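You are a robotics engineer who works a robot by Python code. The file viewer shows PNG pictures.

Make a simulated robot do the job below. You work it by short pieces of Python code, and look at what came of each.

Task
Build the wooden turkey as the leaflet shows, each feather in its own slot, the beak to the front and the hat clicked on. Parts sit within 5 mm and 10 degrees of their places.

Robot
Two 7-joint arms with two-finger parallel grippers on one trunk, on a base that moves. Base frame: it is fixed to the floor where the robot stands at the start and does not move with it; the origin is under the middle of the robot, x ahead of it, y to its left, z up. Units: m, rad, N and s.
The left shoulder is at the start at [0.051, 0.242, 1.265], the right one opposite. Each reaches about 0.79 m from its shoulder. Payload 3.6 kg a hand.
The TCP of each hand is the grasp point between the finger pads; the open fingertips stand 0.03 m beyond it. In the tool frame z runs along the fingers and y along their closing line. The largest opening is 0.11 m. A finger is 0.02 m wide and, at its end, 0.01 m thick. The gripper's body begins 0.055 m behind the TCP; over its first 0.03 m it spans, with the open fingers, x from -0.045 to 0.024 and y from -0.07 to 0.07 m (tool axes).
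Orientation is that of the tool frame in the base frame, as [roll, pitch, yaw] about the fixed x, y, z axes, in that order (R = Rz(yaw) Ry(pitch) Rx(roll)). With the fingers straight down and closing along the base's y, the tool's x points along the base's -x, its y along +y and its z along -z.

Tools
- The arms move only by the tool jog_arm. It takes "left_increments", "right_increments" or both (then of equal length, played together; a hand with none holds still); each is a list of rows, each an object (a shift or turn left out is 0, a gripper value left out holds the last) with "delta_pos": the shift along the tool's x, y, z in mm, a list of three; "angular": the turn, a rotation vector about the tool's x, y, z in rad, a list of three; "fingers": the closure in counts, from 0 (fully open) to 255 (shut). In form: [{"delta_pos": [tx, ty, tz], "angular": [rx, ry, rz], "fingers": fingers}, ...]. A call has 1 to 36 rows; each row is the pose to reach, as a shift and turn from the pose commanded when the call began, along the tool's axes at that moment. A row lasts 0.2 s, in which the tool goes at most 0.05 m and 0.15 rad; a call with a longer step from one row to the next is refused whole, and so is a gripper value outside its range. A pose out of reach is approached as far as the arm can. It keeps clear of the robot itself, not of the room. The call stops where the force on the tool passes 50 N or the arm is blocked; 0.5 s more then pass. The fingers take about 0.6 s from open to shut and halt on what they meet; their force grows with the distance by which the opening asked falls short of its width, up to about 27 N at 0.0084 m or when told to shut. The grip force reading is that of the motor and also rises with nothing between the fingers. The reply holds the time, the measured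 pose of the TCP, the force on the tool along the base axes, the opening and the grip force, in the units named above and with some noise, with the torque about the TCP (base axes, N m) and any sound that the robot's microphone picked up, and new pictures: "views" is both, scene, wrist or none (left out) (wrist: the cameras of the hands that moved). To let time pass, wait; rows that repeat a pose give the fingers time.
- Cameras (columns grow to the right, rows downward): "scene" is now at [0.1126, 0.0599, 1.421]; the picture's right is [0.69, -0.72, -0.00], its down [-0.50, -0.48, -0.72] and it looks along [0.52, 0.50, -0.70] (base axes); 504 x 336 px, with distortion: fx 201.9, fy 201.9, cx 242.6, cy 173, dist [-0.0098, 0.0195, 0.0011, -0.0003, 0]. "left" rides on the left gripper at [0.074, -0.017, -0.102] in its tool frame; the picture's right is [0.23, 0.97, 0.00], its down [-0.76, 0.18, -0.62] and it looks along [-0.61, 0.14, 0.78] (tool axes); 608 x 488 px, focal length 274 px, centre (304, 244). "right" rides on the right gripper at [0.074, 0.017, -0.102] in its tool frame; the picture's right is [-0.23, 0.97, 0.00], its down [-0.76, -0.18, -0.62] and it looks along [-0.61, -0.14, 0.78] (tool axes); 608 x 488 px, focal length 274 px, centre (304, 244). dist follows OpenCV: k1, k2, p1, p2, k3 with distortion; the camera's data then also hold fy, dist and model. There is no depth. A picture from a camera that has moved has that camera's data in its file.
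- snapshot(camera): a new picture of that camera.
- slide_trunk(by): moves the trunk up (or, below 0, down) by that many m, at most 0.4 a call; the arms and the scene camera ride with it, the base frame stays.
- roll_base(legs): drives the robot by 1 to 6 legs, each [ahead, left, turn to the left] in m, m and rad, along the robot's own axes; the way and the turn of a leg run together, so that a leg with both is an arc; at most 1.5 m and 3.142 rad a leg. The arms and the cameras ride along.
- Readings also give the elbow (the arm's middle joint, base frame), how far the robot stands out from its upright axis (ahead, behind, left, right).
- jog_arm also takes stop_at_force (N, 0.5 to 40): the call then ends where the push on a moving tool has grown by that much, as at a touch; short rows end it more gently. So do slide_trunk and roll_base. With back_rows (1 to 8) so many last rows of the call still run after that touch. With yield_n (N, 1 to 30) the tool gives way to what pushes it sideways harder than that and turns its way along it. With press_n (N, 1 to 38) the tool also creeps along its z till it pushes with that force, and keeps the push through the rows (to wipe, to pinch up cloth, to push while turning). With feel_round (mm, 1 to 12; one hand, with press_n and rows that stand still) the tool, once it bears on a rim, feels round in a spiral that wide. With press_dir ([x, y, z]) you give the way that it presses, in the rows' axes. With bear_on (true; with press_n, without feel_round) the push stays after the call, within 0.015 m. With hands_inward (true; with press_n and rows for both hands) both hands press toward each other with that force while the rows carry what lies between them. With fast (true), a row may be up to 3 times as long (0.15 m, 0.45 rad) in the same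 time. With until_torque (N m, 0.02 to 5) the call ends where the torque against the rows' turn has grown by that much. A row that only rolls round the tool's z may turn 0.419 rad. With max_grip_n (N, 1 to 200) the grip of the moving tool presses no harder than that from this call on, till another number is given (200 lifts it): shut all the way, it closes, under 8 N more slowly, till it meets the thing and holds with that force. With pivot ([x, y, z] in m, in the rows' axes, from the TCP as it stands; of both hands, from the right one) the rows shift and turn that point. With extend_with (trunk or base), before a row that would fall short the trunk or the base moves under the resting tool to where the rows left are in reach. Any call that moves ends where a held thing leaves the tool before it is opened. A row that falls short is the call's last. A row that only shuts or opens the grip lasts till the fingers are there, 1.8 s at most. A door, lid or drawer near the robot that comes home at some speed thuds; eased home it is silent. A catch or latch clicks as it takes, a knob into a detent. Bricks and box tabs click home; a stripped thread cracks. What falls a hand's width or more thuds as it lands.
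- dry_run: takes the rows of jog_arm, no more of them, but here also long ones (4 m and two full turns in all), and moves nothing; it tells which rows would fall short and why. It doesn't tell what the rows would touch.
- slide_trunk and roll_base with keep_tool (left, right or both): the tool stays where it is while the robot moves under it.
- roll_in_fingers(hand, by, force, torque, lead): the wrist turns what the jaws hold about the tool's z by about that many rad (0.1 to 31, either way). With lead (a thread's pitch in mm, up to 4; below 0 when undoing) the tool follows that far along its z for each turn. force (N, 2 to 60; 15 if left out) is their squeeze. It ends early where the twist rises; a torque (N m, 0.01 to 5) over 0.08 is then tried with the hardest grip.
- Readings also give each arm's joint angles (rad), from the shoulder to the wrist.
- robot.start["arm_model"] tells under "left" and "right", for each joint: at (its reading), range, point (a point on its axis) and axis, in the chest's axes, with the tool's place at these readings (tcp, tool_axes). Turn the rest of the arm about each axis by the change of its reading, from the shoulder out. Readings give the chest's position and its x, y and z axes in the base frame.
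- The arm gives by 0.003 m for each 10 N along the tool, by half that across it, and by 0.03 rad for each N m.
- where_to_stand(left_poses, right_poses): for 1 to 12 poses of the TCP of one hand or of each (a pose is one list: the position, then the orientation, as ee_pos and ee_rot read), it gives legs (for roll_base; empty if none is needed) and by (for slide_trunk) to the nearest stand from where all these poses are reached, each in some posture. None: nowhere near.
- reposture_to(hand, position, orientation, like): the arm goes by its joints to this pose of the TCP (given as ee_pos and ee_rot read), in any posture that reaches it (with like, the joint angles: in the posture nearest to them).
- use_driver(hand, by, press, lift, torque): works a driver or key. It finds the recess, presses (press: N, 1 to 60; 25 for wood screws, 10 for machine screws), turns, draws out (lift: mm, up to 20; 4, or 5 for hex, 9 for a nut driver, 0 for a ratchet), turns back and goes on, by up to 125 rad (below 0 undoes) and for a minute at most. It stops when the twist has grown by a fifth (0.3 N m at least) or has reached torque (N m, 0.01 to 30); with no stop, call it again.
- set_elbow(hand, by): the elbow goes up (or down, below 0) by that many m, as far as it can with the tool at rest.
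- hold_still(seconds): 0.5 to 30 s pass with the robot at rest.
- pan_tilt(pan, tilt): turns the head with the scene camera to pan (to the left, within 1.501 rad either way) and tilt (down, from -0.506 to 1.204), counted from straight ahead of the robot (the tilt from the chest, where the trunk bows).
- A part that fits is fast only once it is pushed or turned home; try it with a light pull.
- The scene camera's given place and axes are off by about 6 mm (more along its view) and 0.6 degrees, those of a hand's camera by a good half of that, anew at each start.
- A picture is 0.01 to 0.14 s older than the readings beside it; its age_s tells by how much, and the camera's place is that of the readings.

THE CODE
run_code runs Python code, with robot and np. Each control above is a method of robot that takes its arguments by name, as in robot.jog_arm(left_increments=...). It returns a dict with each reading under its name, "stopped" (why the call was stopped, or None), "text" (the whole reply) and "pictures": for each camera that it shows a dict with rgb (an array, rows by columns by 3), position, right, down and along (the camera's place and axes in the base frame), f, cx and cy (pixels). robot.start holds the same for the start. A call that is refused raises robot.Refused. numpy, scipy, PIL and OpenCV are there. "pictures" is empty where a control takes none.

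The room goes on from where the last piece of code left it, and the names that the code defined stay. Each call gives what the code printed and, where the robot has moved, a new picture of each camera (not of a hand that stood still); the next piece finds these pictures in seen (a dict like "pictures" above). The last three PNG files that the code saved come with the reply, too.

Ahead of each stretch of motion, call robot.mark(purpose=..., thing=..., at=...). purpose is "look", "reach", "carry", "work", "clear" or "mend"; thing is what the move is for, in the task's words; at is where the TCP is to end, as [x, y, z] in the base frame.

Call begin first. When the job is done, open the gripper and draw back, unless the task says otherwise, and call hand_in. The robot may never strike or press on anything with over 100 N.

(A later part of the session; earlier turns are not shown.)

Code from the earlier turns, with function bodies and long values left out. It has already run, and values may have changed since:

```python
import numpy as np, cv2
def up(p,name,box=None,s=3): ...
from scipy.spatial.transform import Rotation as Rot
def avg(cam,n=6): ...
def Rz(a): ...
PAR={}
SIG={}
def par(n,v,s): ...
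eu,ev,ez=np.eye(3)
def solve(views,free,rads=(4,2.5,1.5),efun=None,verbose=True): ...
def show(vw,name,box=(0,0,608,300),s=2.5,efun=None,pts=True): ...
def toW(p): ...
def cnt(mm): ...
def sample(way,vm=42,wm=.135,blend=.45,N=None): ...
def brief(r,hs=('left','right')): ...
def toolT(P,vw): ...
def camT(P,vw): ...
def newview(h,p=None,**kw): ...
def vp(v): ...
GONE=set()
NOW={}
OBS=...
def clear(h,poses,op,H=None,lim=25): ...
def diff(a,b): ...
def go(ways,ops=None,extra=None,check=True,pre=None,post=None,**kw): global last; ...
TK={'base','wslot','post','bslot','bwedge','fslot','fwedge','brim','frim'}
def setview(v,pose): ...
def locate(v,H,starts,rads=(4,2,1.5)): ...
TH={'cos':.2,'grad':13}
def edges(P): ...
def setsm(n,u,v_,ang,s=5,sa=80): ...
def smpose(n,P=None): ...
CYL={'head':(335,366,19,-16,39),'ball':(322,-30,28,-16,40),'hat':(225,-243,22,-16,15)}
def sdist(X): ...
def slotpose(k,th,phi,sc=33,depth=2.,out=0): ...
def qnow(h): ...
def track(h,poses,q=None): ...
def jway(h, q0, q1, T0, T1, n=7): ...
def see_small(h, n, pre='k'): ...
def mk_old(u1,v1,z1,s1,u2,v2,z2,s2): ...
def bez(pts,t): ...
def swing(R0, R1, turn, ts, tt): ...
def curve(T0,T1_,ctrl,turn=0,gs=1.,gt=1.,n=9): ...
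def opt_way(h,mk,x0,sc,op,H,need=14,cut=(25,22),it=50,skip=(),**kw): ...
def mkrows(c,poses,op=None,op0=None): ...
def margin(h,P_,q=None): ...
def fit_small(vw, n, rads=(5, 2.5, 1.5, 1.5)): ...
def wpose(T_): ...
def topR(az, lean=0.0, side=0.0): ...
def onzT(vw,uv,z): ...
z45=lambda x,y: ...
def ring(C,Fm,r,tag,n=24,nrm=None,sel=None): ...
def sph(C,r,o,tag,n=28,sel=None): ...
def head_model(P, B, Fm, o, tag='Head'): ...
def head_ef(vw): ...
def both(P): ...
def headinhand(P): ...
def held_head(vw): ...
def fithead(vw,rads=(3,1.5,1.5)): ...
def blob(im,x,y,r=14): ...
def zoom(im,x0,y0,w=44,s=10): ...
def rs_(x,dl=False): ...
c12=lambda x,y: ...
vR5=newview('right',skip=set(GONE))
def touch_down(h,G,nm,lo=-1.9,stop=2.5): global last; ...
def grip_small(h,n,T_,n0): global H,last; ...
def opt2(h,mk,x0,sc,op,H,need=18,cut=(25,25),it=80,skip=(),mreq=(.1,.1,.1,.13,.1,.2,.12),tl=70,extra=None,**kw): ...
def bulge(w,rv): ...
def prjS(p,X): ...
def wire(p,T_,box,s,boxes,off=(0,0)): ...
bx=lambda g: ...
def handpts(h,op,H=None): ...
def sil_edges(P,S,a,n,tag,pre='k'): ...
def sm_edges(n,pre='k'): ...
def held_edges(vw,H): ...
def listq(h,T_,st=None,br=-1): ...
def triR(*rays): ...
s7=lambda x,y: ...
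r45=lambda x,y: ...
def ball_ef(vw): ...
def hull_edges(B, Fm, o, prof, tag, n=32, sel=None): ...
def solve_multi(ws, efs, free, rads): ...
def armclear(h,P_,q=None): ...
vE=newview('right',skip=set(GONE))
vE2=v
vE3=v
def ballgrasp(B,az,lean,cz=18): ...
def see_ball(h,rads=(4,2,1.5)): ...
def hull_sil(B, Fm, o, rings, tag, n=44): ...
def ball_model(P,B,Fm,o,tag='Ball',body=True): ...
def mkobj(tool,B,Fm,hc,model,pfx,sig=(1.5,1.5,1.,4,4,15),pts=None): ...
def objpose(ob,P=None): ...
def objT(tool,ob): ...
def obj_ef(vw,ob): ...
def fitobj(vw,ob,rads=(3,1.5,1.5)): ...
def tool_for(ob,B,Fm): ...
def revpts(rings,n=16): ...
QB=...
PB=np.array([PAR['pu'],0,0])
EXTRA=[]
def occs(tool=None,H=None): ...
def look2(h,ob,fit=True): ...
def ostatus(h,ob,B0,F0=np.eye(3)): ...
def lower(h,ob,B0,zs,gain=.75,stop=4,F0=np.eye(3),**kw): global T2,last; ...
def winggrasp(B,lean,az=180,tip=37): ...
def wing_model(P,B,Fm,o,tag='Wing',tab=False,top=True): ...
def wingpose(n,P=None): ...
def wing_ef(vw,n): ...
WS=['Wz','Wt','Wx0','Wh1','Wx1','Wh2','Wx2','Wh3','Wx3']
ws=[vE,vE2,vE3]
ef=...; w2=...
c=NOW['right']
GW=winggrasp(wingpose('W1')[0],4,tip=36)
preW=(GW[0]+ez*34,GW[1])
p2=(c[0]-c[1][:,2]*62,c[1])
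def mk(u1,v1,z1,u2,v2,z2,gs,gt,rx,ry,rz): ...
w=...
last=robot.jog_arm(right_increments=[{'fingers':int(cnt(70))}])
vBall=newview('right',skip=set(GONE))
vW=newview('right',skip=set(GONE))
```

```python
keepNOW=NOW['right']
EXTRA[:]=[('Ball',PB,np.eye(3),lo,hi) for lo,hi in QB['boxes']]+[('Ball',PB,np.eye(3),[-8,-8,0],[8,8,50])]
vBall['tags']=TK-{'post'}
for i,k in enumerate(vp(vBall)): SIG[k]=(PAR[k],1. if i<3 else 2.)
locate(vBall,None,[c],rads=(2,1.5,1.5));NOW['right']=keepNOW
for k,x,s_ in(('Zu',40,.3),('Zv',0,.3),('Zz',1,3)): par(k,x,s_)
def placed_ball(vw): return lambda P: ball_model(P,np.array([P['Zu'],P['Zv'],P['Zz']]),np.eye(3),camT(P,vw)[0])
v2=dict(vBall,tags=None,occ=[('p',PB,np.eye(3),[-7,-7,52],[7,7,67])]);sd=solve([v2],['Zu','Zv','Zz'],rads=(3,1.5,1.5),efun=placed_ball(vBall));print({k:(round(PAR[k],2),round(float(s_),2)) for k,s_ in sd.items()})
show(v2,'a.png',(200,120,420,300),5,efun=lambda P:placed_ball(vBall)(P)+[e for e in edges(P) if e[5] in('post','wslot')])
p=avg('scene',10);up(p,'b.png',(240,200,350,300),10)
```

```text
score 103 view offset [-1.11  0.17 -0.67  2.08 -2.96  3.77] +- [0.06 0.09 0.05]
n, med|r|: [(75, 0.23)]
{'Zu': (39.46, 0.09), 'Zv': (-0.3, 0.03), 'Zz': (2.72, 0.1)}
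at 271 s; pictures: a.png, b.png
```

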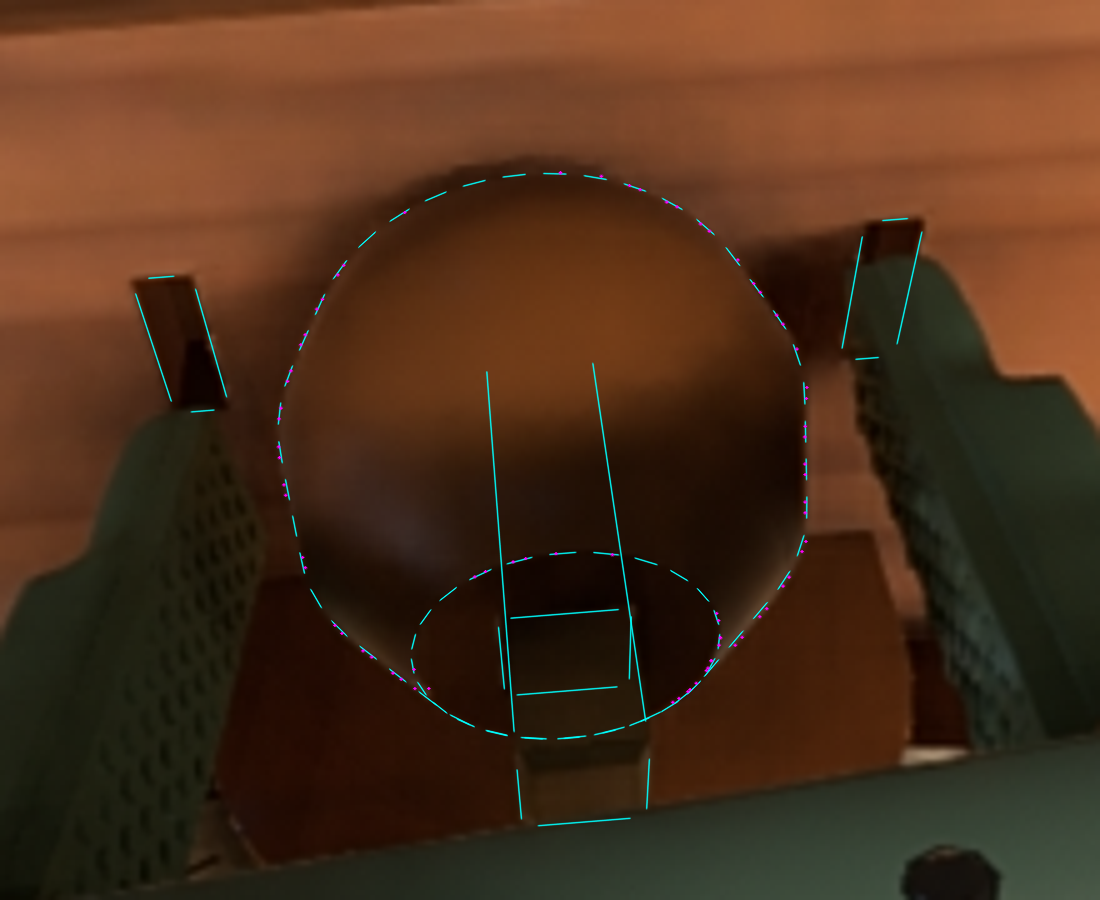

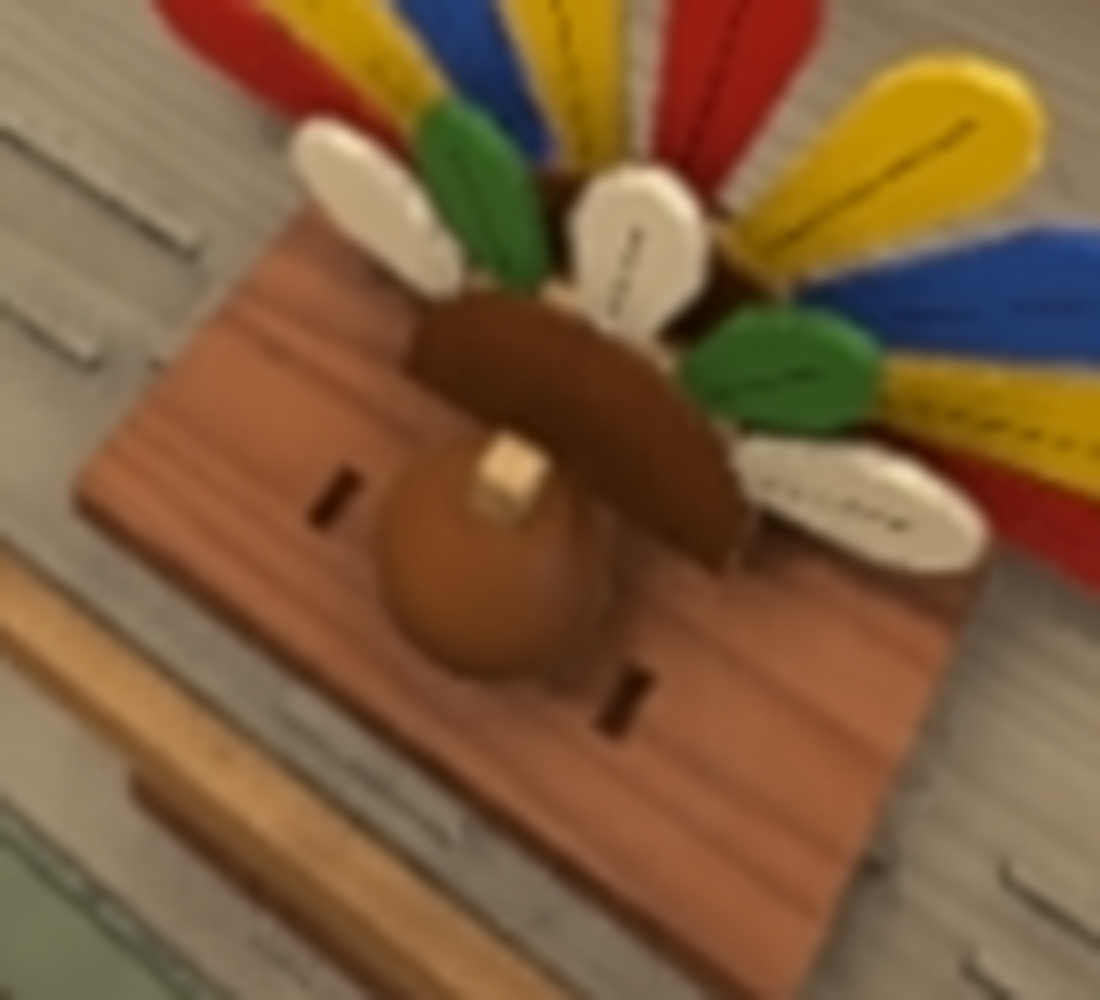

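```python
EXTRA[:]=[('Ball',PB+ez*2.5,np.eye(3),lo,hi) for lo,hi in QB['boxes']]
CYL['body']=(40,0,29,0,26);CYL['body2']=(40,0,26.3,0,37);CYL['body3']=(40,0,22,0,42);CYL['body4']=(40,0,16,0,50.5)
def fit_wings(vw,ns=('W1','W2')):
    for n in ns:
        for j,s_ in zip('uvrpy',(4,4,20,12,15)): SIG[n+j]=(PAR[n+j] if j in'uv' else 0,s_)
    k=vp(vw)[2];SIG[k]=(PAR[k],1.5)
    ef=lambda P:[e for n in ns for e in wing_ef(vw,n)(P)]
    sd=solve([vw],[n+j for n in ns for j in'uvrpy']+[k],rads=(3,2,1.5),efun=ef);print({k:(round(PAR[k],2),round(float(s_),2)) for k,s_ in sd.items()});NOW[vw['h']]=toolT(PAR,vw);return ef
ef=fit_wings(vW)
def wgrasp(n,tip=38.5,lean=4):
    B,Fm=wingpose(n);Rm=Fm@topR(180,lean);return B+Fm[:,2]*tip-Rm[:,2]*30,Rm
GW=wgrasp('W1');robot.mark(purpose='reach',thing='wing',at=toW(GW[0]))
go({'right':[(GW[0]+ez*16,GW[1]),GW]},vm=14)
def see_wings(h,n,ns=('W1','W2')):
    v=newview(h,skip=set(GONE));v['tags']=None;v['occ']=[]
    for i,k in enumerate(vp(v)): SIG[k]=(0,2. if i<3 else 1.5)
    ef=lambda P:[e for n in ns for e in wing_ef(v,n)(P)]
    sd=solve([v],vp(v),rads=(4,2,1.5),efun=ef);T_=NOW[h]=toolT(PAR,v);B,Fm=wingpose(n);print('fingertip middle on the wing',((T_[0]+T_[1][:,2]*30-B)@Fm).round(2),'turn',(Rot.from_matrix(T_[1]@GW[1].T).as_rotvec()*1000).round(1),'+-',np.round([sd[k] for k in vp(v)[:3]],2));return v,ef
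vW2,ef=see_wings('right','W1');show(vW2,'a.png',(90,100,410,300),4.5,efun=ef)
```

```text
n, med|r|: [(43, 0.12)]
{'W1u': (299.96, 0.61), 'W1v': (-221.99, 0.13), 'W1r': (-2.95, 3.99), 'W1p': (-5.48, 11.53), 'W1y': (4.28, 3.99), 'W2u': (296.63, 0.57), 'W2v': (-325.55, 1.02), 'W2r': (27.15, 11.32), 'W2p': (-1.53, 9.97), 'W2y': (-5.35, 13.33), 'V114_2': (3.37, 1.01)}
t 272.4 stopped: None
  right F [0.7, 1.1, -0.5] open 0.0286 grip 0.0 q [1.052, 0.794, -0.909, 1.396, 1.73, -2.009, 1.574]
  reading-target [-0.79  0.4  -1.95 -4.6  -5.73 -4.  ]
n, med|r|: [(41, 0.17)]
fingertip middle on the wing [-0.64  1.11 38.54] turn [-0.5 -5.2 -4.8] +- [0.19 0.07 0.19]
at 272 s; pictures: scene, right, a.png
```

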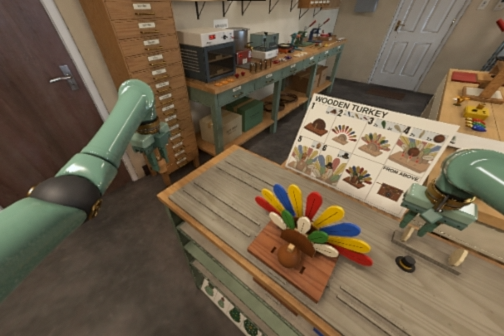

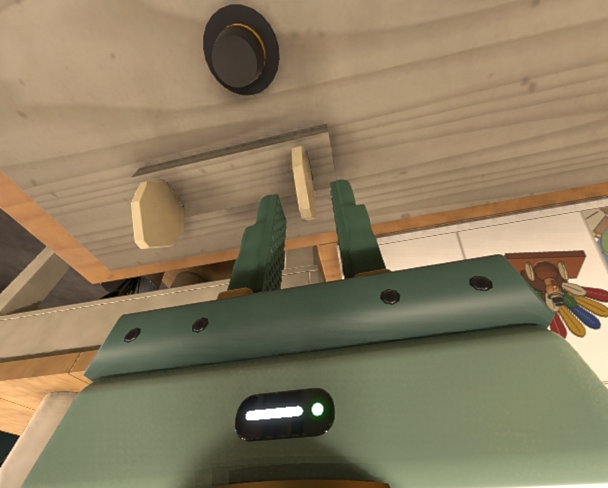

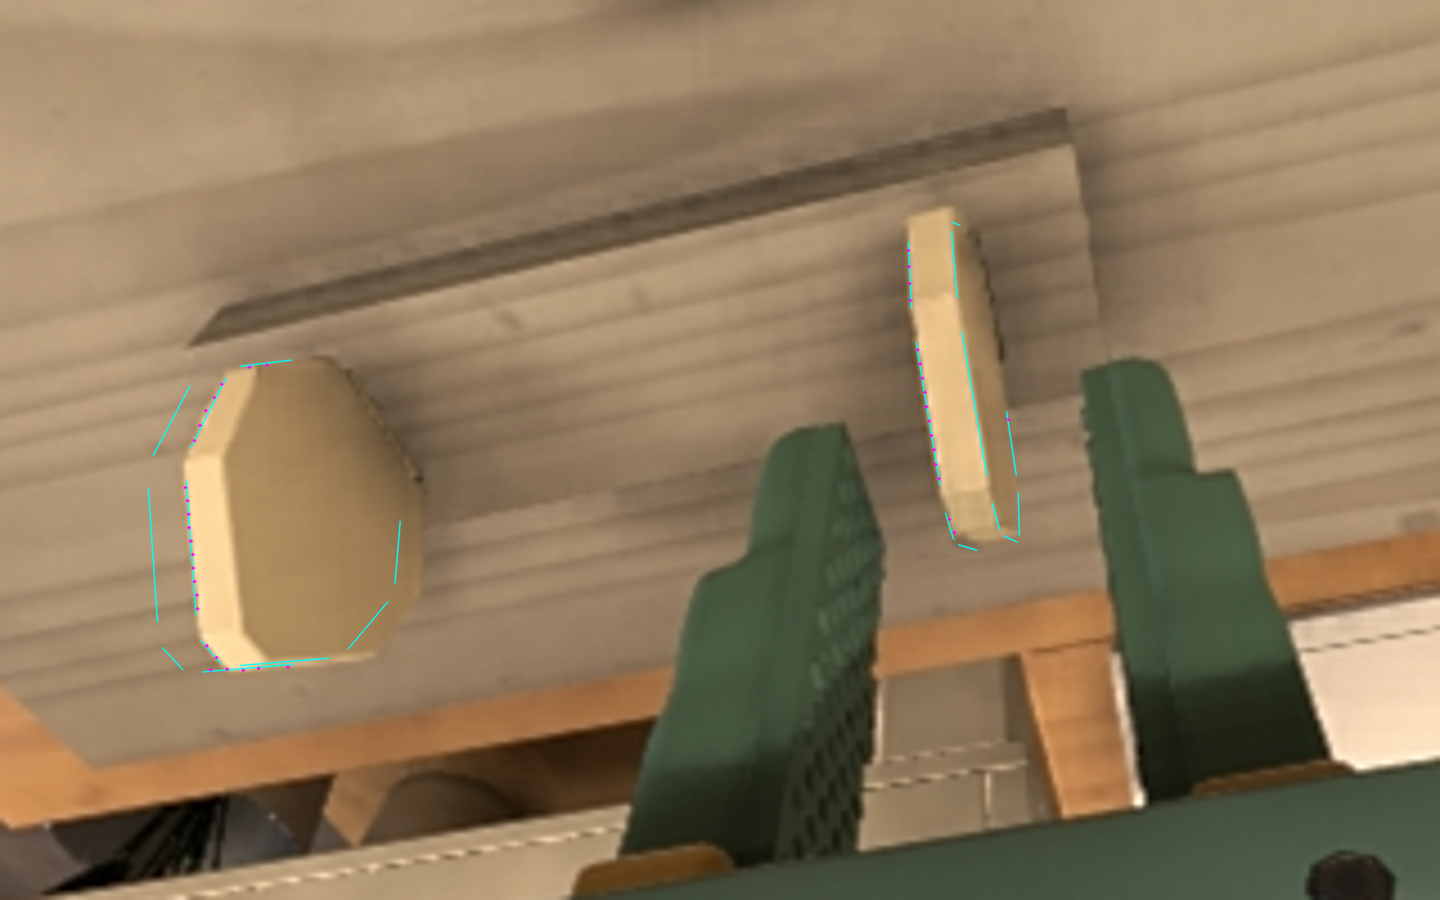

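```python
print(TH);_wm0=wing_model
def wing_model(P,B,Fm,o,tag='Wing',tab=False):
    E=_wm0(P,B,Fm,o,tag,tab);x,y,z=Fm.T;t=P['Wt']/2;pl=[(P['Wx0'],0),(P['Wx1'],P['Wh1']),(P['Wx2'],P['Wh2']),(P['Wx3'],P['Wh3'])];pl=pl+[(-a,b) for a,b in pl[::-1]]
    ns=[]
    for (a0,b0),(a1,b1) in zip(pl,pl[1:]): nn=x*(b1-b0)-z*(a1-a0);ns.append(nn/np.linalg.norm(nn))
    for i in range(1,7):
        X=B+x*pl[i][0]+z*pl[i][1];vd=(o-X)/np.linalg.norm(o-X);c1,c2=vd@ns[i-1],vd@ns[i]
        for rep_ in range(2): E.append((X-y*t*.7,X+y*t*.7,'edge' if max(c1,c2)>.05 else 'none',vd,None,tag))
    return E
for k,x,s_ in(('Gu0',276.5,3),('Gu1',315,3),('Gv0',-343,3),('Gv1',-200,3),('Gz',1.3,1.5),('Ga',0,15)): par(k,x,s_)
def holder_model(P,o):
    Rr=Rz(np.degrees(P['Ga']/1000));C=np.array([296,-271,0.]);f=lambda u,v_,z:C+Rr@(np.array([u,v_,z])-C);cs=[(P['Gu0'],P['Gv0']),(P['Gu0'],P['Gv1']),(P['Gu1'],P['Gv1']),(P['Gu1'],P['Gv0'])];E=[]
    for i in range(4):
        a,b=f(*cs[i],P['Gz']),f(*cs[(i+1)%4],P['Gz'])
        for j in range(4): E.append((a+(b-a)*(j+.08)/4,a+(b-a)*(j+.92)/4,'edge',ez,None,'Holder'))
    return E
def wocc(ns): return [(n,*wingpose(n),lo,hi) for n in ns for lo,hi in(([-22,-3.8,3],[22,3.8,33]),([-14,-3.8,33],[14,3.8,42]),([-7,-3.8,42],[7,3.8,51]))]
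def solve_views(ws,efs,free,rads):
    def ef(P): return [e[:5]+((e[5] if e[5] in('W1','W2') else 'x')+'#%d'%i,) for i,f in enumerate(efs) for e in f(P)]
    w2=[dict(w_,tags={t+'#%d'%i for t in('W1','W2','x')},occ=[(o[0]+'#%d'%i,)+o[1:] for o in w_['occ']]) for i,w_ in enumerate(ws)];sd=solve(w2,free,rads=rads,efun=ef);print({k:(round(PAR[k],2),round(float(s_),2)) for k,s_ in sd.items() if k[0]!='V'});return w2,ef
def site_ef(vw,ns=('W1','W2')):
    def ef(P): o=camT(P,vw)[0];return [e for n in ns for e in wing_model(P,*wingpose(n,P),o,n)]+holder_model(P,o)
    return ef
TH0=dict(TH);TH['grad']=7
for k,x,s_ in(('W2u',296.6,3),('W2v',-322.5,3),('W2r',10,20),('W2p',0,10),('W2y',-5,15),('W1u',297.5,3),('W1v',-221.8,3),('W1r',0,20),('W1p',0,10),('W1y',-3,15)): par(k,x,s_)
for k in vp(vW)+vp(vW2): PAR[k]=0.
ws=[vE,vE2,vE3,vW,vW2]
for w_ in ws: w_['occ']=wocc(('W1','W2'))
for w_ in(vW,vW2):
    for i,k in enumerate(vp(w_)): SIG[k]=(0,2. if i<3 else 2.5)
    solve([dict(w_,tags={'Holder'})],vp(w_),rads=(5,3),efun=site_ef(w_))
w2,ef=solve_views(ws,[site_ef(w_) for w_ in ws],[n+j for n in('W1','W2') for j in'uvrpy']+WS+['Gu0','Gu1','Gv0','Gv1','Gz','Ga']+vp(vE2)[:3]+vp(vE3)[:3]+vp(vW)+vp(vW2),(3,2,1.5,1.5))
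print([np.round([PAR[k] for k in vp(w_)],1).tolist() for w_ in(vW,vW2)]);show(w2[4],'a.png',(90,100,410,300),4.5,efun=ef)
T_=NOW['right']=toolT(PAR,vW2);B,Fm=wingpose('W1');print('fingertip middle on the wing',((T_[0]+T_[1][:,2]*30-B)@Fm).round(2),(Rot.from_matrix(T_[1]@wgrasp('W1')[1].T).as_rotvec()*1000).round(1))
```

```text
{'cos': 0.2, 'grad': 13}
n, med|r|: [(91, 0.2)]
n, med|r|: [(86, 0.07)]
n, med|r|: [(157, 0.1), (157, 0.16), (88, 0.17), (156, 0.19), (160, 0.14)]
{'W1u': (297.32, 0.21), 'W1v': (-221.67, 0.54), 'W1r': (-34.12, 3.2), 'W1p': (2.91, 3.89), 'W1y': (-64.02, 3.79), 'W2u': (296.41, 0.12), 'W2v': (-322.99, 0.22), 'W2r': (9.28, 1.97), 'W2p': (-0.6, 1.27), 'W2y': (-6.3, 1.23), 'Wz': (1.58, 0.86), 'Wt': (5.78, 0.03), 'Wx0': (14.29, 0.5), 'Wh1': (14.45, 0.93), 'Wx1': (21.51, 0.08), 'Wh2': (31.96, 0.9), 'Wx2': (18.7, 0.06), 'Wh3': (49.89, 0.89), 'Wx3': (3.19, 0.02), 'Gu0': (276.82, 0.06), 'Gu1': (315.75, 0.18), 'Gv0': (-343.25, 0.17), 'Gv1': (-200.21, 0.59), 'Gz': (1.51, 0.58), 'Ga': (-7.68, 0.63)}
[[-0.6, 1.7, 1.1, 1.1, 1.2, -0.2], [0.8, 2.8, -0.2, 0.0, -0.1, -0.1]]
fingertip middle on the wing [ 2.14  1.56 37.04] [ 29.2 -13.3  64.6]
at 272 s; pictures: a.png
```

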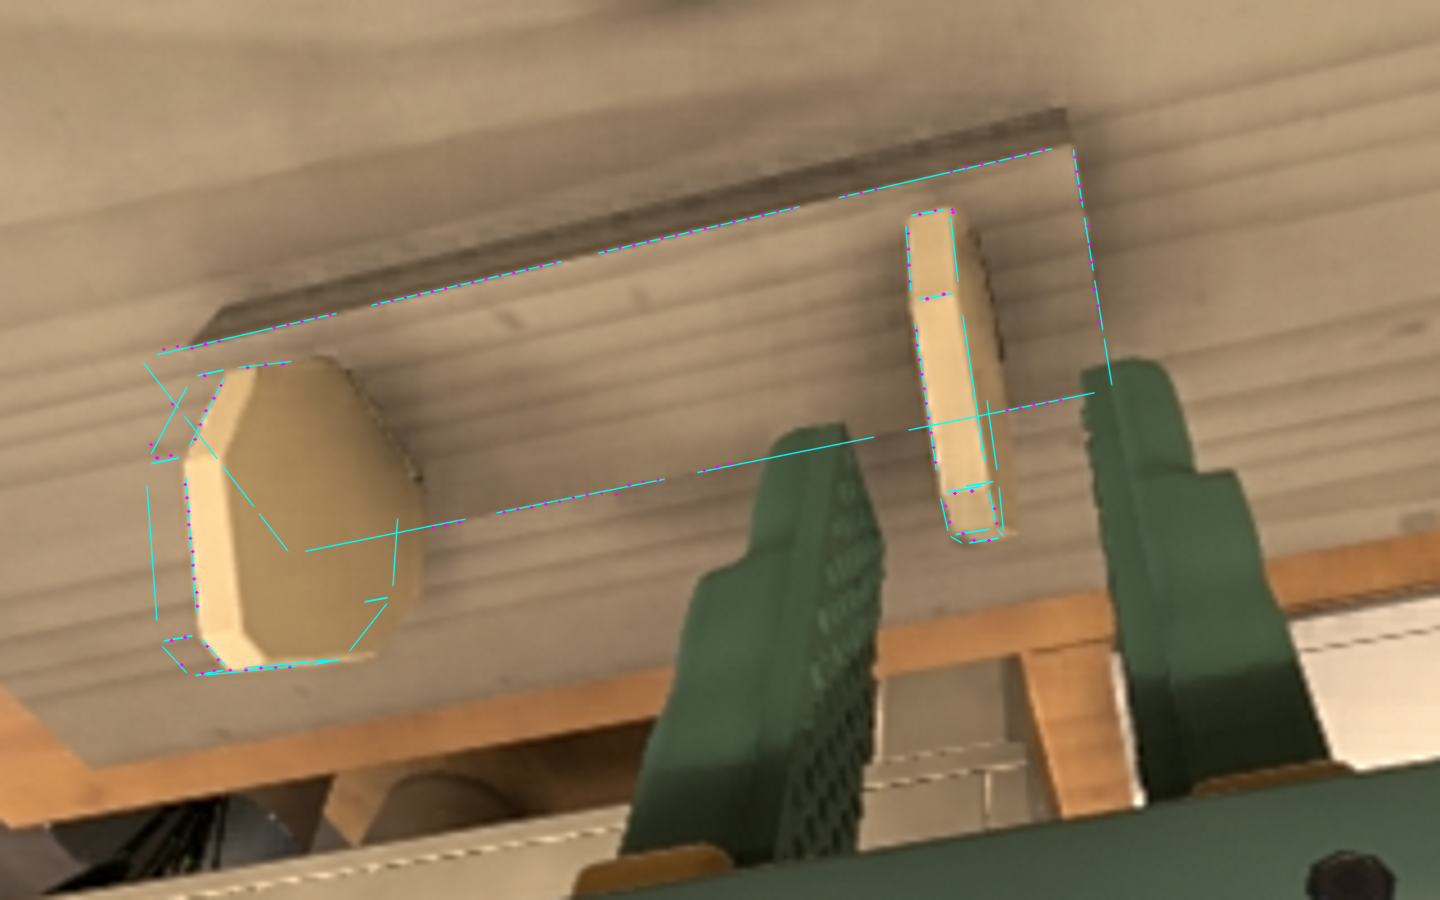

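```python
f45=lambda x,y:(90+x/4.5-.5,100+y/4.5-.5);g45=lambda x,y:(150+x/4.5-.5,40+y/4.5-.5)
print('vW2 top',onzT(vW2,f45(190,347),1.5).round(1),onzT(vW2,f45(1072,143),1.5).round(1),'foot',onzT(vW2,f45(222,308),-16).round(1),onzT(vW2,f45(1066,107),-16).round(1))
print('vW  top',onzT(vW,g45(25,523),1.5).round(1),onzT(vW,g45(803,338),1.5).round(1),'foot',onzT(vW,g45(52,493),-16).round(1),onzT(vW,g45(798,311),-16).round(1))
print('vE top',onzT(vE,(1020/2.5-.5,88/2.5-.5),1.5).round(1),onzT(vE,(1018/2.5-.5,271/2.5-.5),1.5).round(1))
print(camT(PAR,vE)[0].round(1),camT(PAR,vW)[0].round(1),camT(PAR,vW2)[0].round(1))
up(vR5['p'],'a.png',(150,0,350,120),7);up(vE['p'],'b.png',(380,0,608,130),6)
```

```text
vW2 top [ 276.3 -334.6    1.5] [ 277.2 -200.1    1.5] foot [ 278.1 -338.9  -16. ] [ 278.7 -199.9  -16. ]
vW  top [ 275.8 -334.5    1.5] [ 277.4 -200.     1.5] foot [ 277.4 -337.6  -16. ] [ 278.7 -199.6  -16. ]
vE top [ 276.3 -342.9    1.5] [ 314.7 -343.1    1.5]
[ 258.  -398.4  193.4] [ 211.9 -205.   204.3] [ 211.3 -202.   169.7]
at 272 s; pictures: a.png, b.png
```

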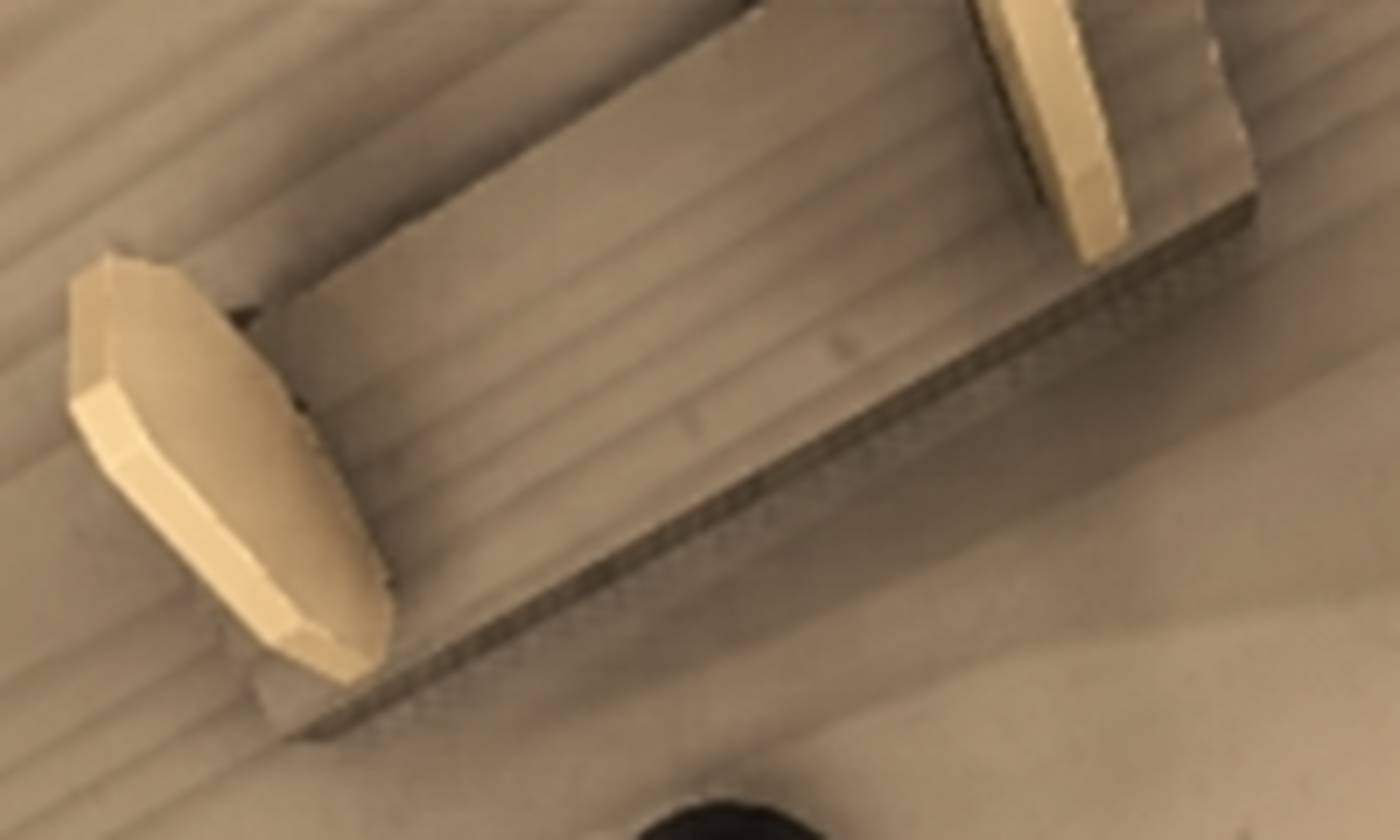

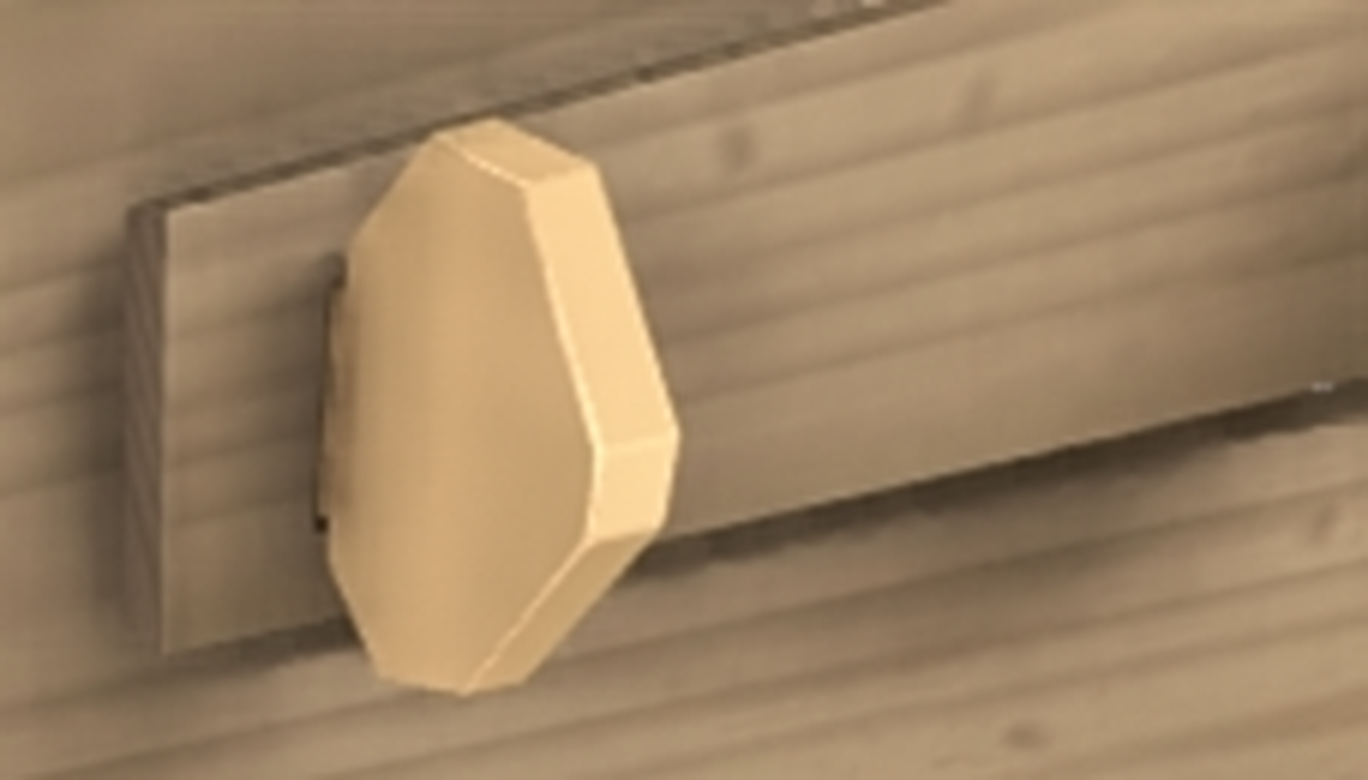

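```python
for k,x,s_ in(('W2u',297.6,3),('W2v',-319.5,3),('W2r',5,15),('W2p',0,10),('W2y',-7,10),('W1u',298.5,3),('W1v',-221.8,3),('W1r',0,15),('W1p',0,10),('W1y',-7,10),('Gz',-3.5,3),('Wz',-3.,3),('Gv0',-340,3),('Gu0',277.5,3),('Gu1',318,3)): par(k,x,s_)
for k in WS[1:]: par(k,PAR[k]*1.025,2 if k!='Wt' else .3)
for w_ in(vE,vE2,vE3):
    for i,k in enumerate(vp(w_)): SIG[k]=(PAR[k],1.2 if i<3 else 1.5)
for w_ in ws: w_['occ']=wocc(('W1','W2'))
fr_=[n+j for n in('W1','W2') for j in'uvrpy']+WS+['Gu0','Gu1','Gv0','Gv1','Gz','Ga']
for w_ in ws: solve([dict(w_,tags=None,occ=[])],vp(w_)[:3],rads=(5,3),efun=site_ef(w_),verbose=False)
w2,ef=solve_views(ws,[site_ef(w_) for w_ in ws],fr_+sum([vp(w_) for w_ in ws],[]),(3,2,1.5,1.5))
print([np.round([PAR[k] for k in vp(w_)],1).tolist() for w_ in ws]);show(w2[4],'a.png',(90,100,410,300),4.5,efun=ef);show(w2[1],'b.png',(400,0,608,170),5,efun=ef)
T_=NOW['right']=toolT(PAR,vW2);B,Fm=wingpose('W1');print('fingertip middle on the wing',((T_[0]+T_[1][:,2]*30-B)@Fm).round(2),(Rot.from_matrix(T_[1]@wgrasp('W1')[1].T).as_rotvec()*1000).round(1))
```

```text
n, med|r|: [(164, 0.1), (159, 0.15), (92, 0.16), (187, 0.13), (198, 0.1)]
{'W1u': (298.0, 0.64), 'W1v': (-221.65, 0.93), 'W1r': (1.17, 2.93), 'W1p': (-3.75, 3.63), 'W1y': (-2.41, 2.81), 'W2u': (297.1, 0.62), 'W2v': (-321.77, 0.59), 'W2r': (0.15, 1.74), 'W2p': (4.22, 1.44), 'W2y': (-5.32, 1.41), 'Wz': (-1.88, 1.33), 'Wt': (5.9, 0.04), 'Wx0': (13.94, 0.6), 'Wh1': (15.01, 1.06), 'Wx1': (21.92, 0.14), 'Wh2': (32.97, 1.04), 'Wx2': (19.05, 0.12), 'Wh3': (50.9, 1.04), 'Wx3': (3.28, 0.03), 'Gu0': (277.41, 0.59), 'Gu1': (317.46, 0.68), 'Gv0': (-341.56, 0.58), 'Gv1': (-201.75, 1.02), 'Gz': (-3.27, 1.09), 'Ga': (-7.5, 1.05)}
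[[-0.8, 0.8, 0.8, -1.6, 1.5, -0.6], [-0.6, -1.1, 0.6, -2.3, 1.1, -1.1], [-1.6, -0.3, 1.4, 3.4, -2.0, -4.2], [-1.3, -0.4, 1.9, 0.8, -0.2, 0.7], [0.3, 0.6, 0.0, 2.4, 1.3, 0.2]]
fingertip middle on the wing [ 0.52  1.02 40.68] [-3.  -6.4  3.2]
at 272 s; pictures: a.png, b.png
```

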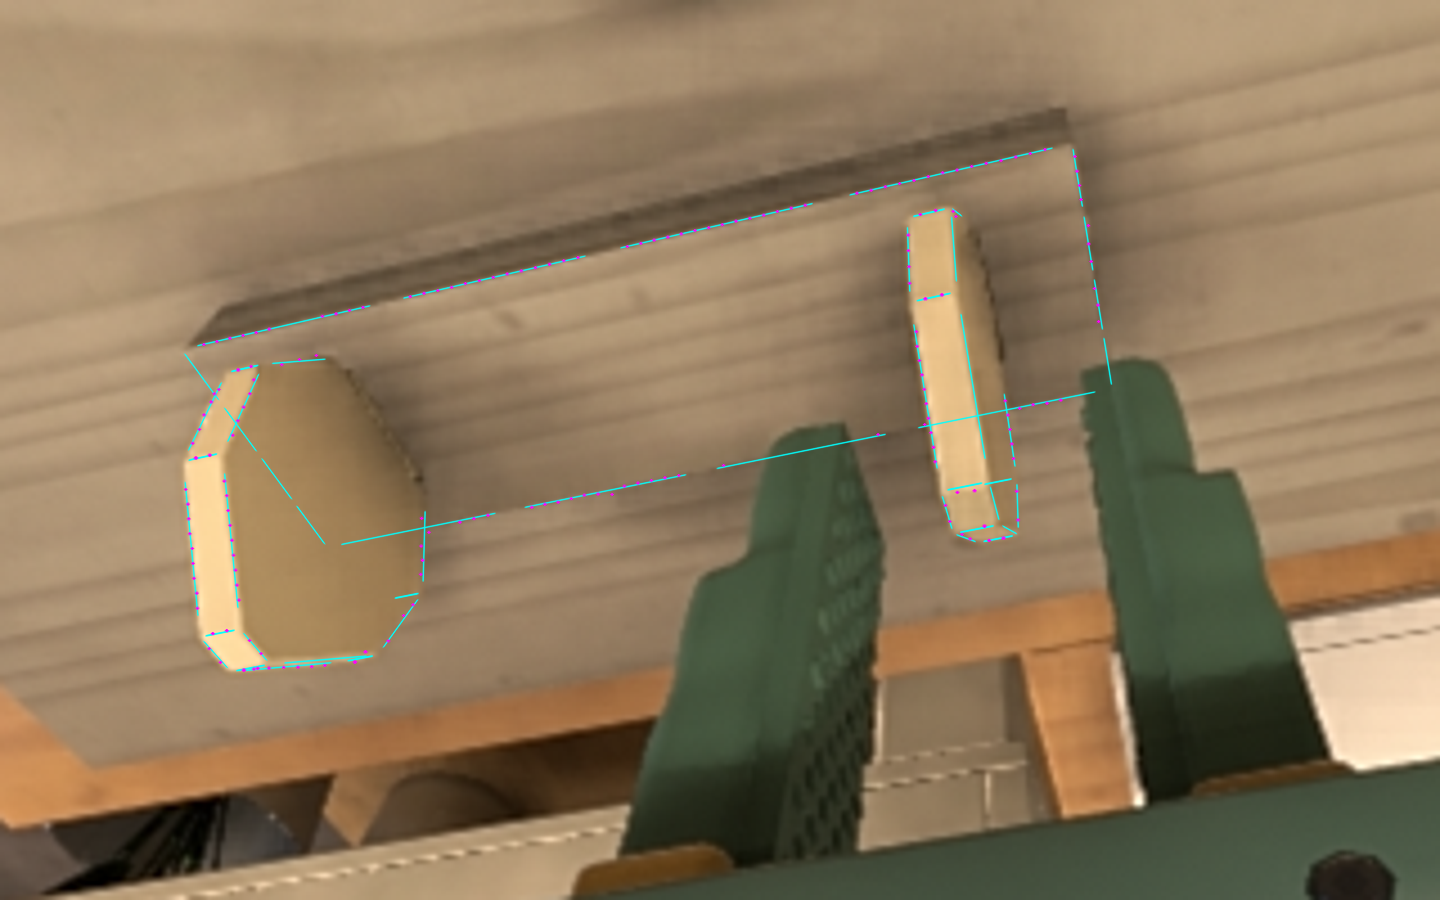

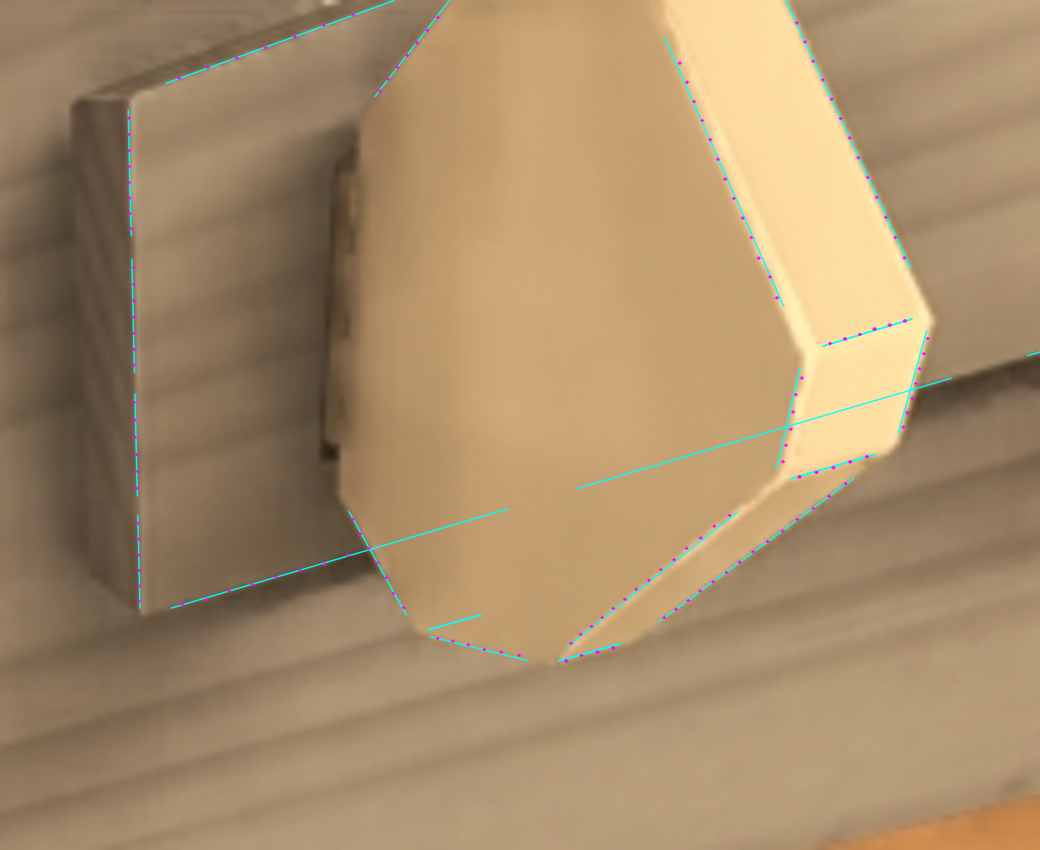

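```python
OBS['wing1']=([276,-225,-3],[320,-218,50]);OBS['wing2']=([275,-325,-3],[319,-318,50]);OBS['holder']=([277,-342,-16],[318,-201,-3])
def take_wing(n,tip=39):
    global last,WG,vG
    c=NOW['right'];B,Fm=wingpose(n);d=(c[0]+c[1][:,2]*30-B)@Fm;Gc=(c[0]-Fm@np.array([0,d[1]*.9,(d[2]-tip)*.9]),c[1]);rows=mkrows(c,[Gc,Gc,Gc]);rows[2]['fingers']=255
    last=robot.jog_arm(right_increments=rows);brief(last,['right']);NOW['right']=Gc
    v=newview('right',skip=set(GONE));setview(v,Gc);v['tags']=None;v['occ']=wocc([m for m in('W1','W2') if m not in GONE])
    for i,k in enumerate(vp(v)): SIG[k]=(PAR[k],1.5 if i<3 else 2)
    others=[m for m in('W1','W2') if m!=n and m not in GONE]
    solve([v],vp(v),rads=(3,1.5,1.5),efun=site_ef(v,others));T_=NOW['right']=toolT(PAR,v);print('seen-target',diff(T_,Gc))
    pl=np.array([[a*s_,t,b] for a,b in((10,-14),(10,-7),(14,0),(18,7),(22,15),(20.5,24),(19,33),(11,42),(3,51),(0,-14)) for s_ in(1,-1) for t in(3,-3)],float)
    WG=mkobj(T_,B,Fm,0,wing_model,'wg',sig=(.4,.5,.3,12,8,12),pts=pl);WG['boxes']=[([-22.5,-3.8,-1],[22.5,3.8,34]),([-14,-3.8,33],[14,3.8,44]),([-7,-3.8,42],[7,3.8,52]),([-10.5,-3.5,-15],[10.5,3.5,0])];GONE.add(n);OBS.pop('wing'+n[1])
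    vG=v;v2=fitobj(v,WG,rads=(2,1.5,1.5));b,f=objpose(WG);print(b.round(2),f.round(3).tolist());show(v2,'a.png',(230,110,390,250),8,efun=obj_ef(v,WG))
take_wing('W1')
```

```text
t 273.5 stopped: None
  right F [-0.3, 0.1, 1.0] open 0.005 grip 27.1 q [1.038, 0.791, -0.881, 1.396, 1.724, -2.025, 1.573]
n, med|r|: [(157, 0.13)]
seen-target [ 0.73 -0.73  0.16  2.26 -0.38  0.51]
n, med|r|: [(16, 0.08)]
in hand [ 0.33 -0.51  0.12  9.88  6.15  6.41] +- [ 0.2   0.3   0.29  6.9   5.32 10.15]
[ 3.94  0.08 69.02] [[-0.997, 0.002, -0.083], [0.003, 1.0, -0.011], [0.083, -0.011, -0.997]]
at 274 s; pictures: scene, right, a.png
```

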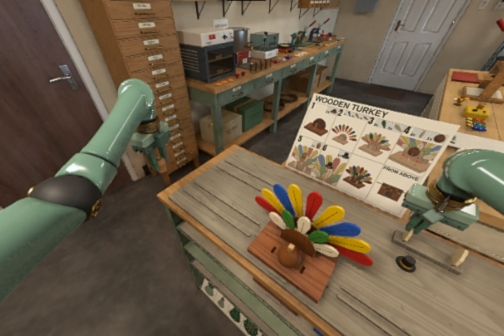

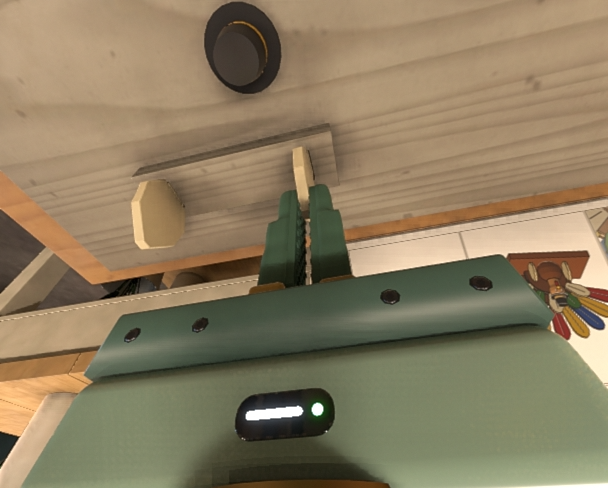

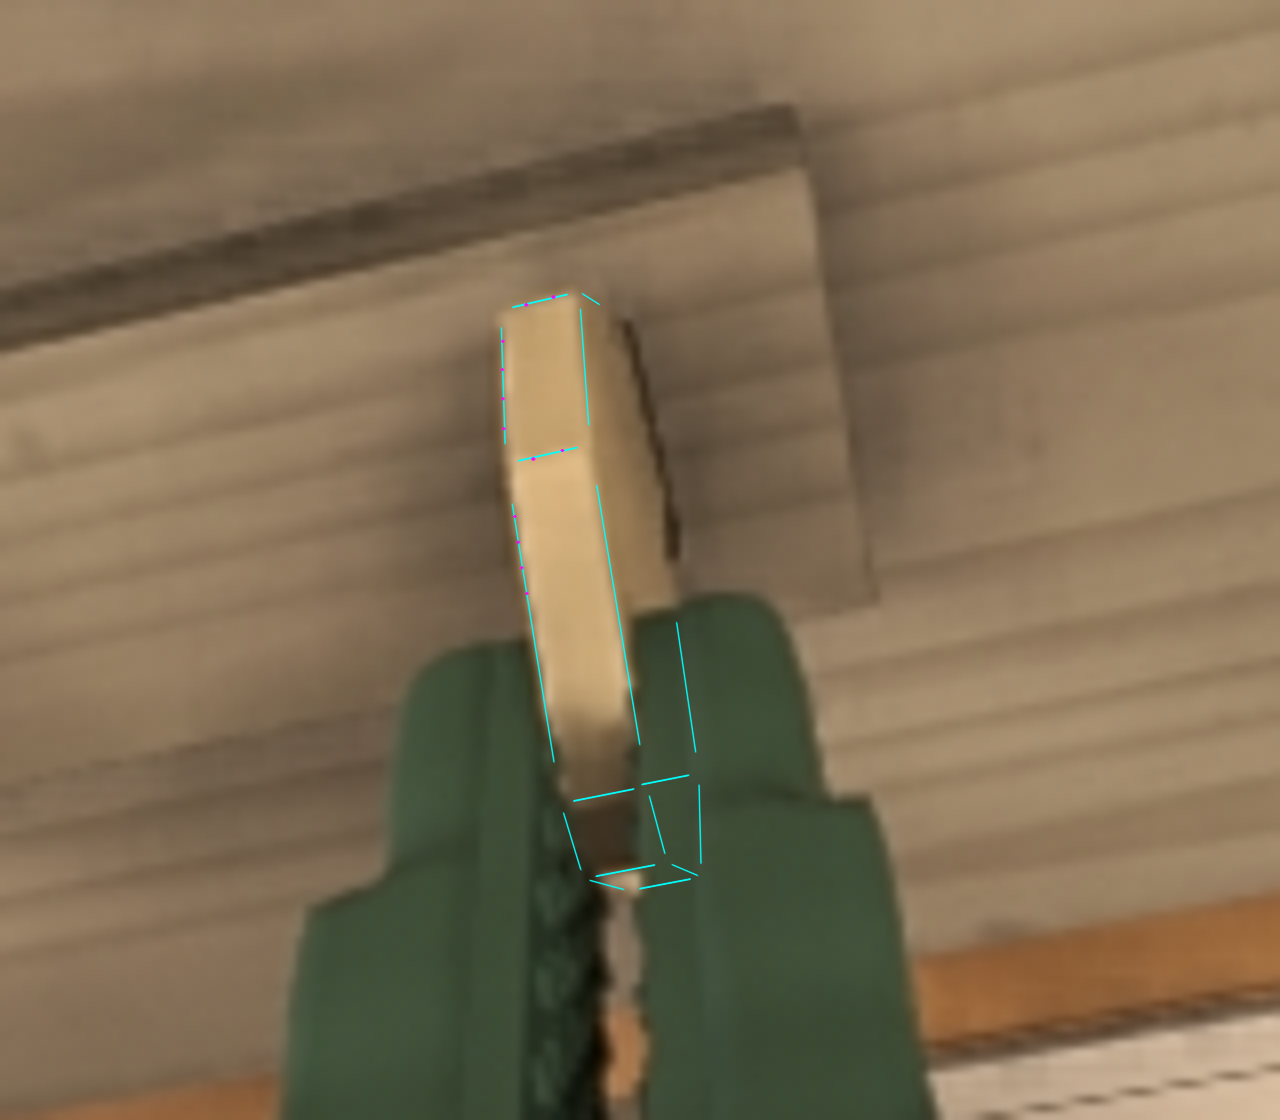

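```python
TH.update(TH0)
BW1=np.array([PAR['su'],PAR['sv'],0.]);BW2=np.array([PAR['su'],-PAR['sv'],0.])
c=NOW['right'];print(objT(c,WG))
Tend=tool_for(WG,BW1,np.eye(3));print(Tend)
clear('right',[Tend],5,WG);clear('right',[Tend],12,None)
Tpre=tool_for(WG,BW1+ez*24,np.eye(3))
listq('right',Tpre)
print(qnow('right'))
Tup=(c[0]+ez*40,c[1])
def mk(z1,u1,v1,z2,u2,v2,z3):
    return [(c[0]+ez*22,c[1])]+curve((c[0]+ez*45,c[1]),(Tpre[0]+ez*z3,Tpre[1]),[np.array([u1,v1,z1]),np.array([u2,v2,z2])])+[Tpre]
w,x=opt2('right',mk,[300,290,-190,330,20,20,60],[25,25,25,25,20,25,15],5,WG,need=18,cut=(45,95),it=120,vm=33)
if w: 
    P_=sample([c]+w,vm=33);clear('right',P_,5,WG);print(armclear('right',P_));print(np.array([p[0] for p in P_]).round(0))
```

```text
(array([ 298.322 , -222.1573,   -1.765 ]), array([[ 1.    , -0.004 ,  0.0024],
       [ 0.004 ,  0.9999, -0.011 ],
       [-0.0024,  0.0111,  0.9999]]))
(array([38.1259, 42.6848, 69.1087]), array([[-0.9966,  0.0028,  0.0827],
       [ 0.0019,  0.9999, -0.0108],
       [-0.0827, -0.0106, -0.9965]]))
clear: held-base -7.2@0, held-mat 1.8@0, finger-body2 4.2@0, finger-body3 7.9@0, held-body 12.7@0, finger-body 12.7@0, finger-body4 13.9@0, held-body2 15.4@0, held-body3 19.2@0, finger-post 19.6@0, held-arcf 22.0@0, held-body4 24.1@0 / 1
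clear: finger-body2 2.0@0, finger-body3 4.4@0, finger-body4 10.4@0, finger-body 12.6@0, finger-post 16.2@0 / 1
    [2.19, -0.18, -2.49, 1.65, 2.44, -0.82, 1.96] 0.08 [16.0, -155.0, 492.0]
    [1.97, 0.04, -2.18, 1.65, 2.13, -1.19, 2.26] 0.38 [70.0, -196.0, 436.0]
    [1.71, 0.17, -1.87, 1.65, 1.99, -1.57, 2.43] 0.57 [95.0, -223.0, 365.0]
    [1.46, 0.21, -1.57, 1.65, 1.93, -1.94, 2.55] 0.45 [93.0, -236.0, 294.0]
    [1.24, 0.18, -1.31, 1.65, 1.91, -2.27, 2.65] 0.35 [75.0, -236.0, 237.0]
    [1.07, 0.11, -1.1, 1.65, 1.94, -2.59, 2.77] 0.23 [48.0, -229.0, 193.0]
[ 1.038  0.791 -0.881  1.396  1.724 -2.025  1.573]
93 tries
clear 18.4 length 609 rows 20 [350.86, 249.17, -115.74, 338.74, -0.96, 5.45, 0.94] margins [1.22 0.6  1.18 0.72 0.35 0.41 0.24] end [ 1.3   0.2  -1.38  1.67  1.92 -2.17  2.64] every row is in reach
clear: held-holder 3.4@0, held-body 7.9@18, held-base 9.8@19, held-body2 10.6@18, held-body3 10.7@17, held-body4 15.6@17, held-mat 16.4@0, finger-body4 18.8@19, held-b-18 19.2@11, held-arcf 22.0@19, finger-body3 22.5@19, held-post 22.7@16, finger-post 23.7@18 / 20
(np.float64(46.0), 'leaflet')
[[ 297. -222.   84.]
 [ 295. -220.  116.]
 [ 286. -206.  144.]
 [ 276. -191.  171.]
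 [ 264. -176.  197.]
 [ 248. -159.  221.]
 [ 230. -142.  242.]
 [ 210. -123.  259.]
 [ 187. -104.  272.]
 [ 162.  -85.  280.]
 [ 136.  -65.  282.]
 [ 111.  -45.  277.]
 [  87.  -26.  265.]
 [  67.   -9.  246.]
 [  52.    5.  221.]
 [  42.   18.  192.]
 [  37.   27.  162.]
 [  37.   35.  130.]
 [  38.   40.  105.]
 [  38.   43.   93.]]
at 274 s; pictures: scene
```

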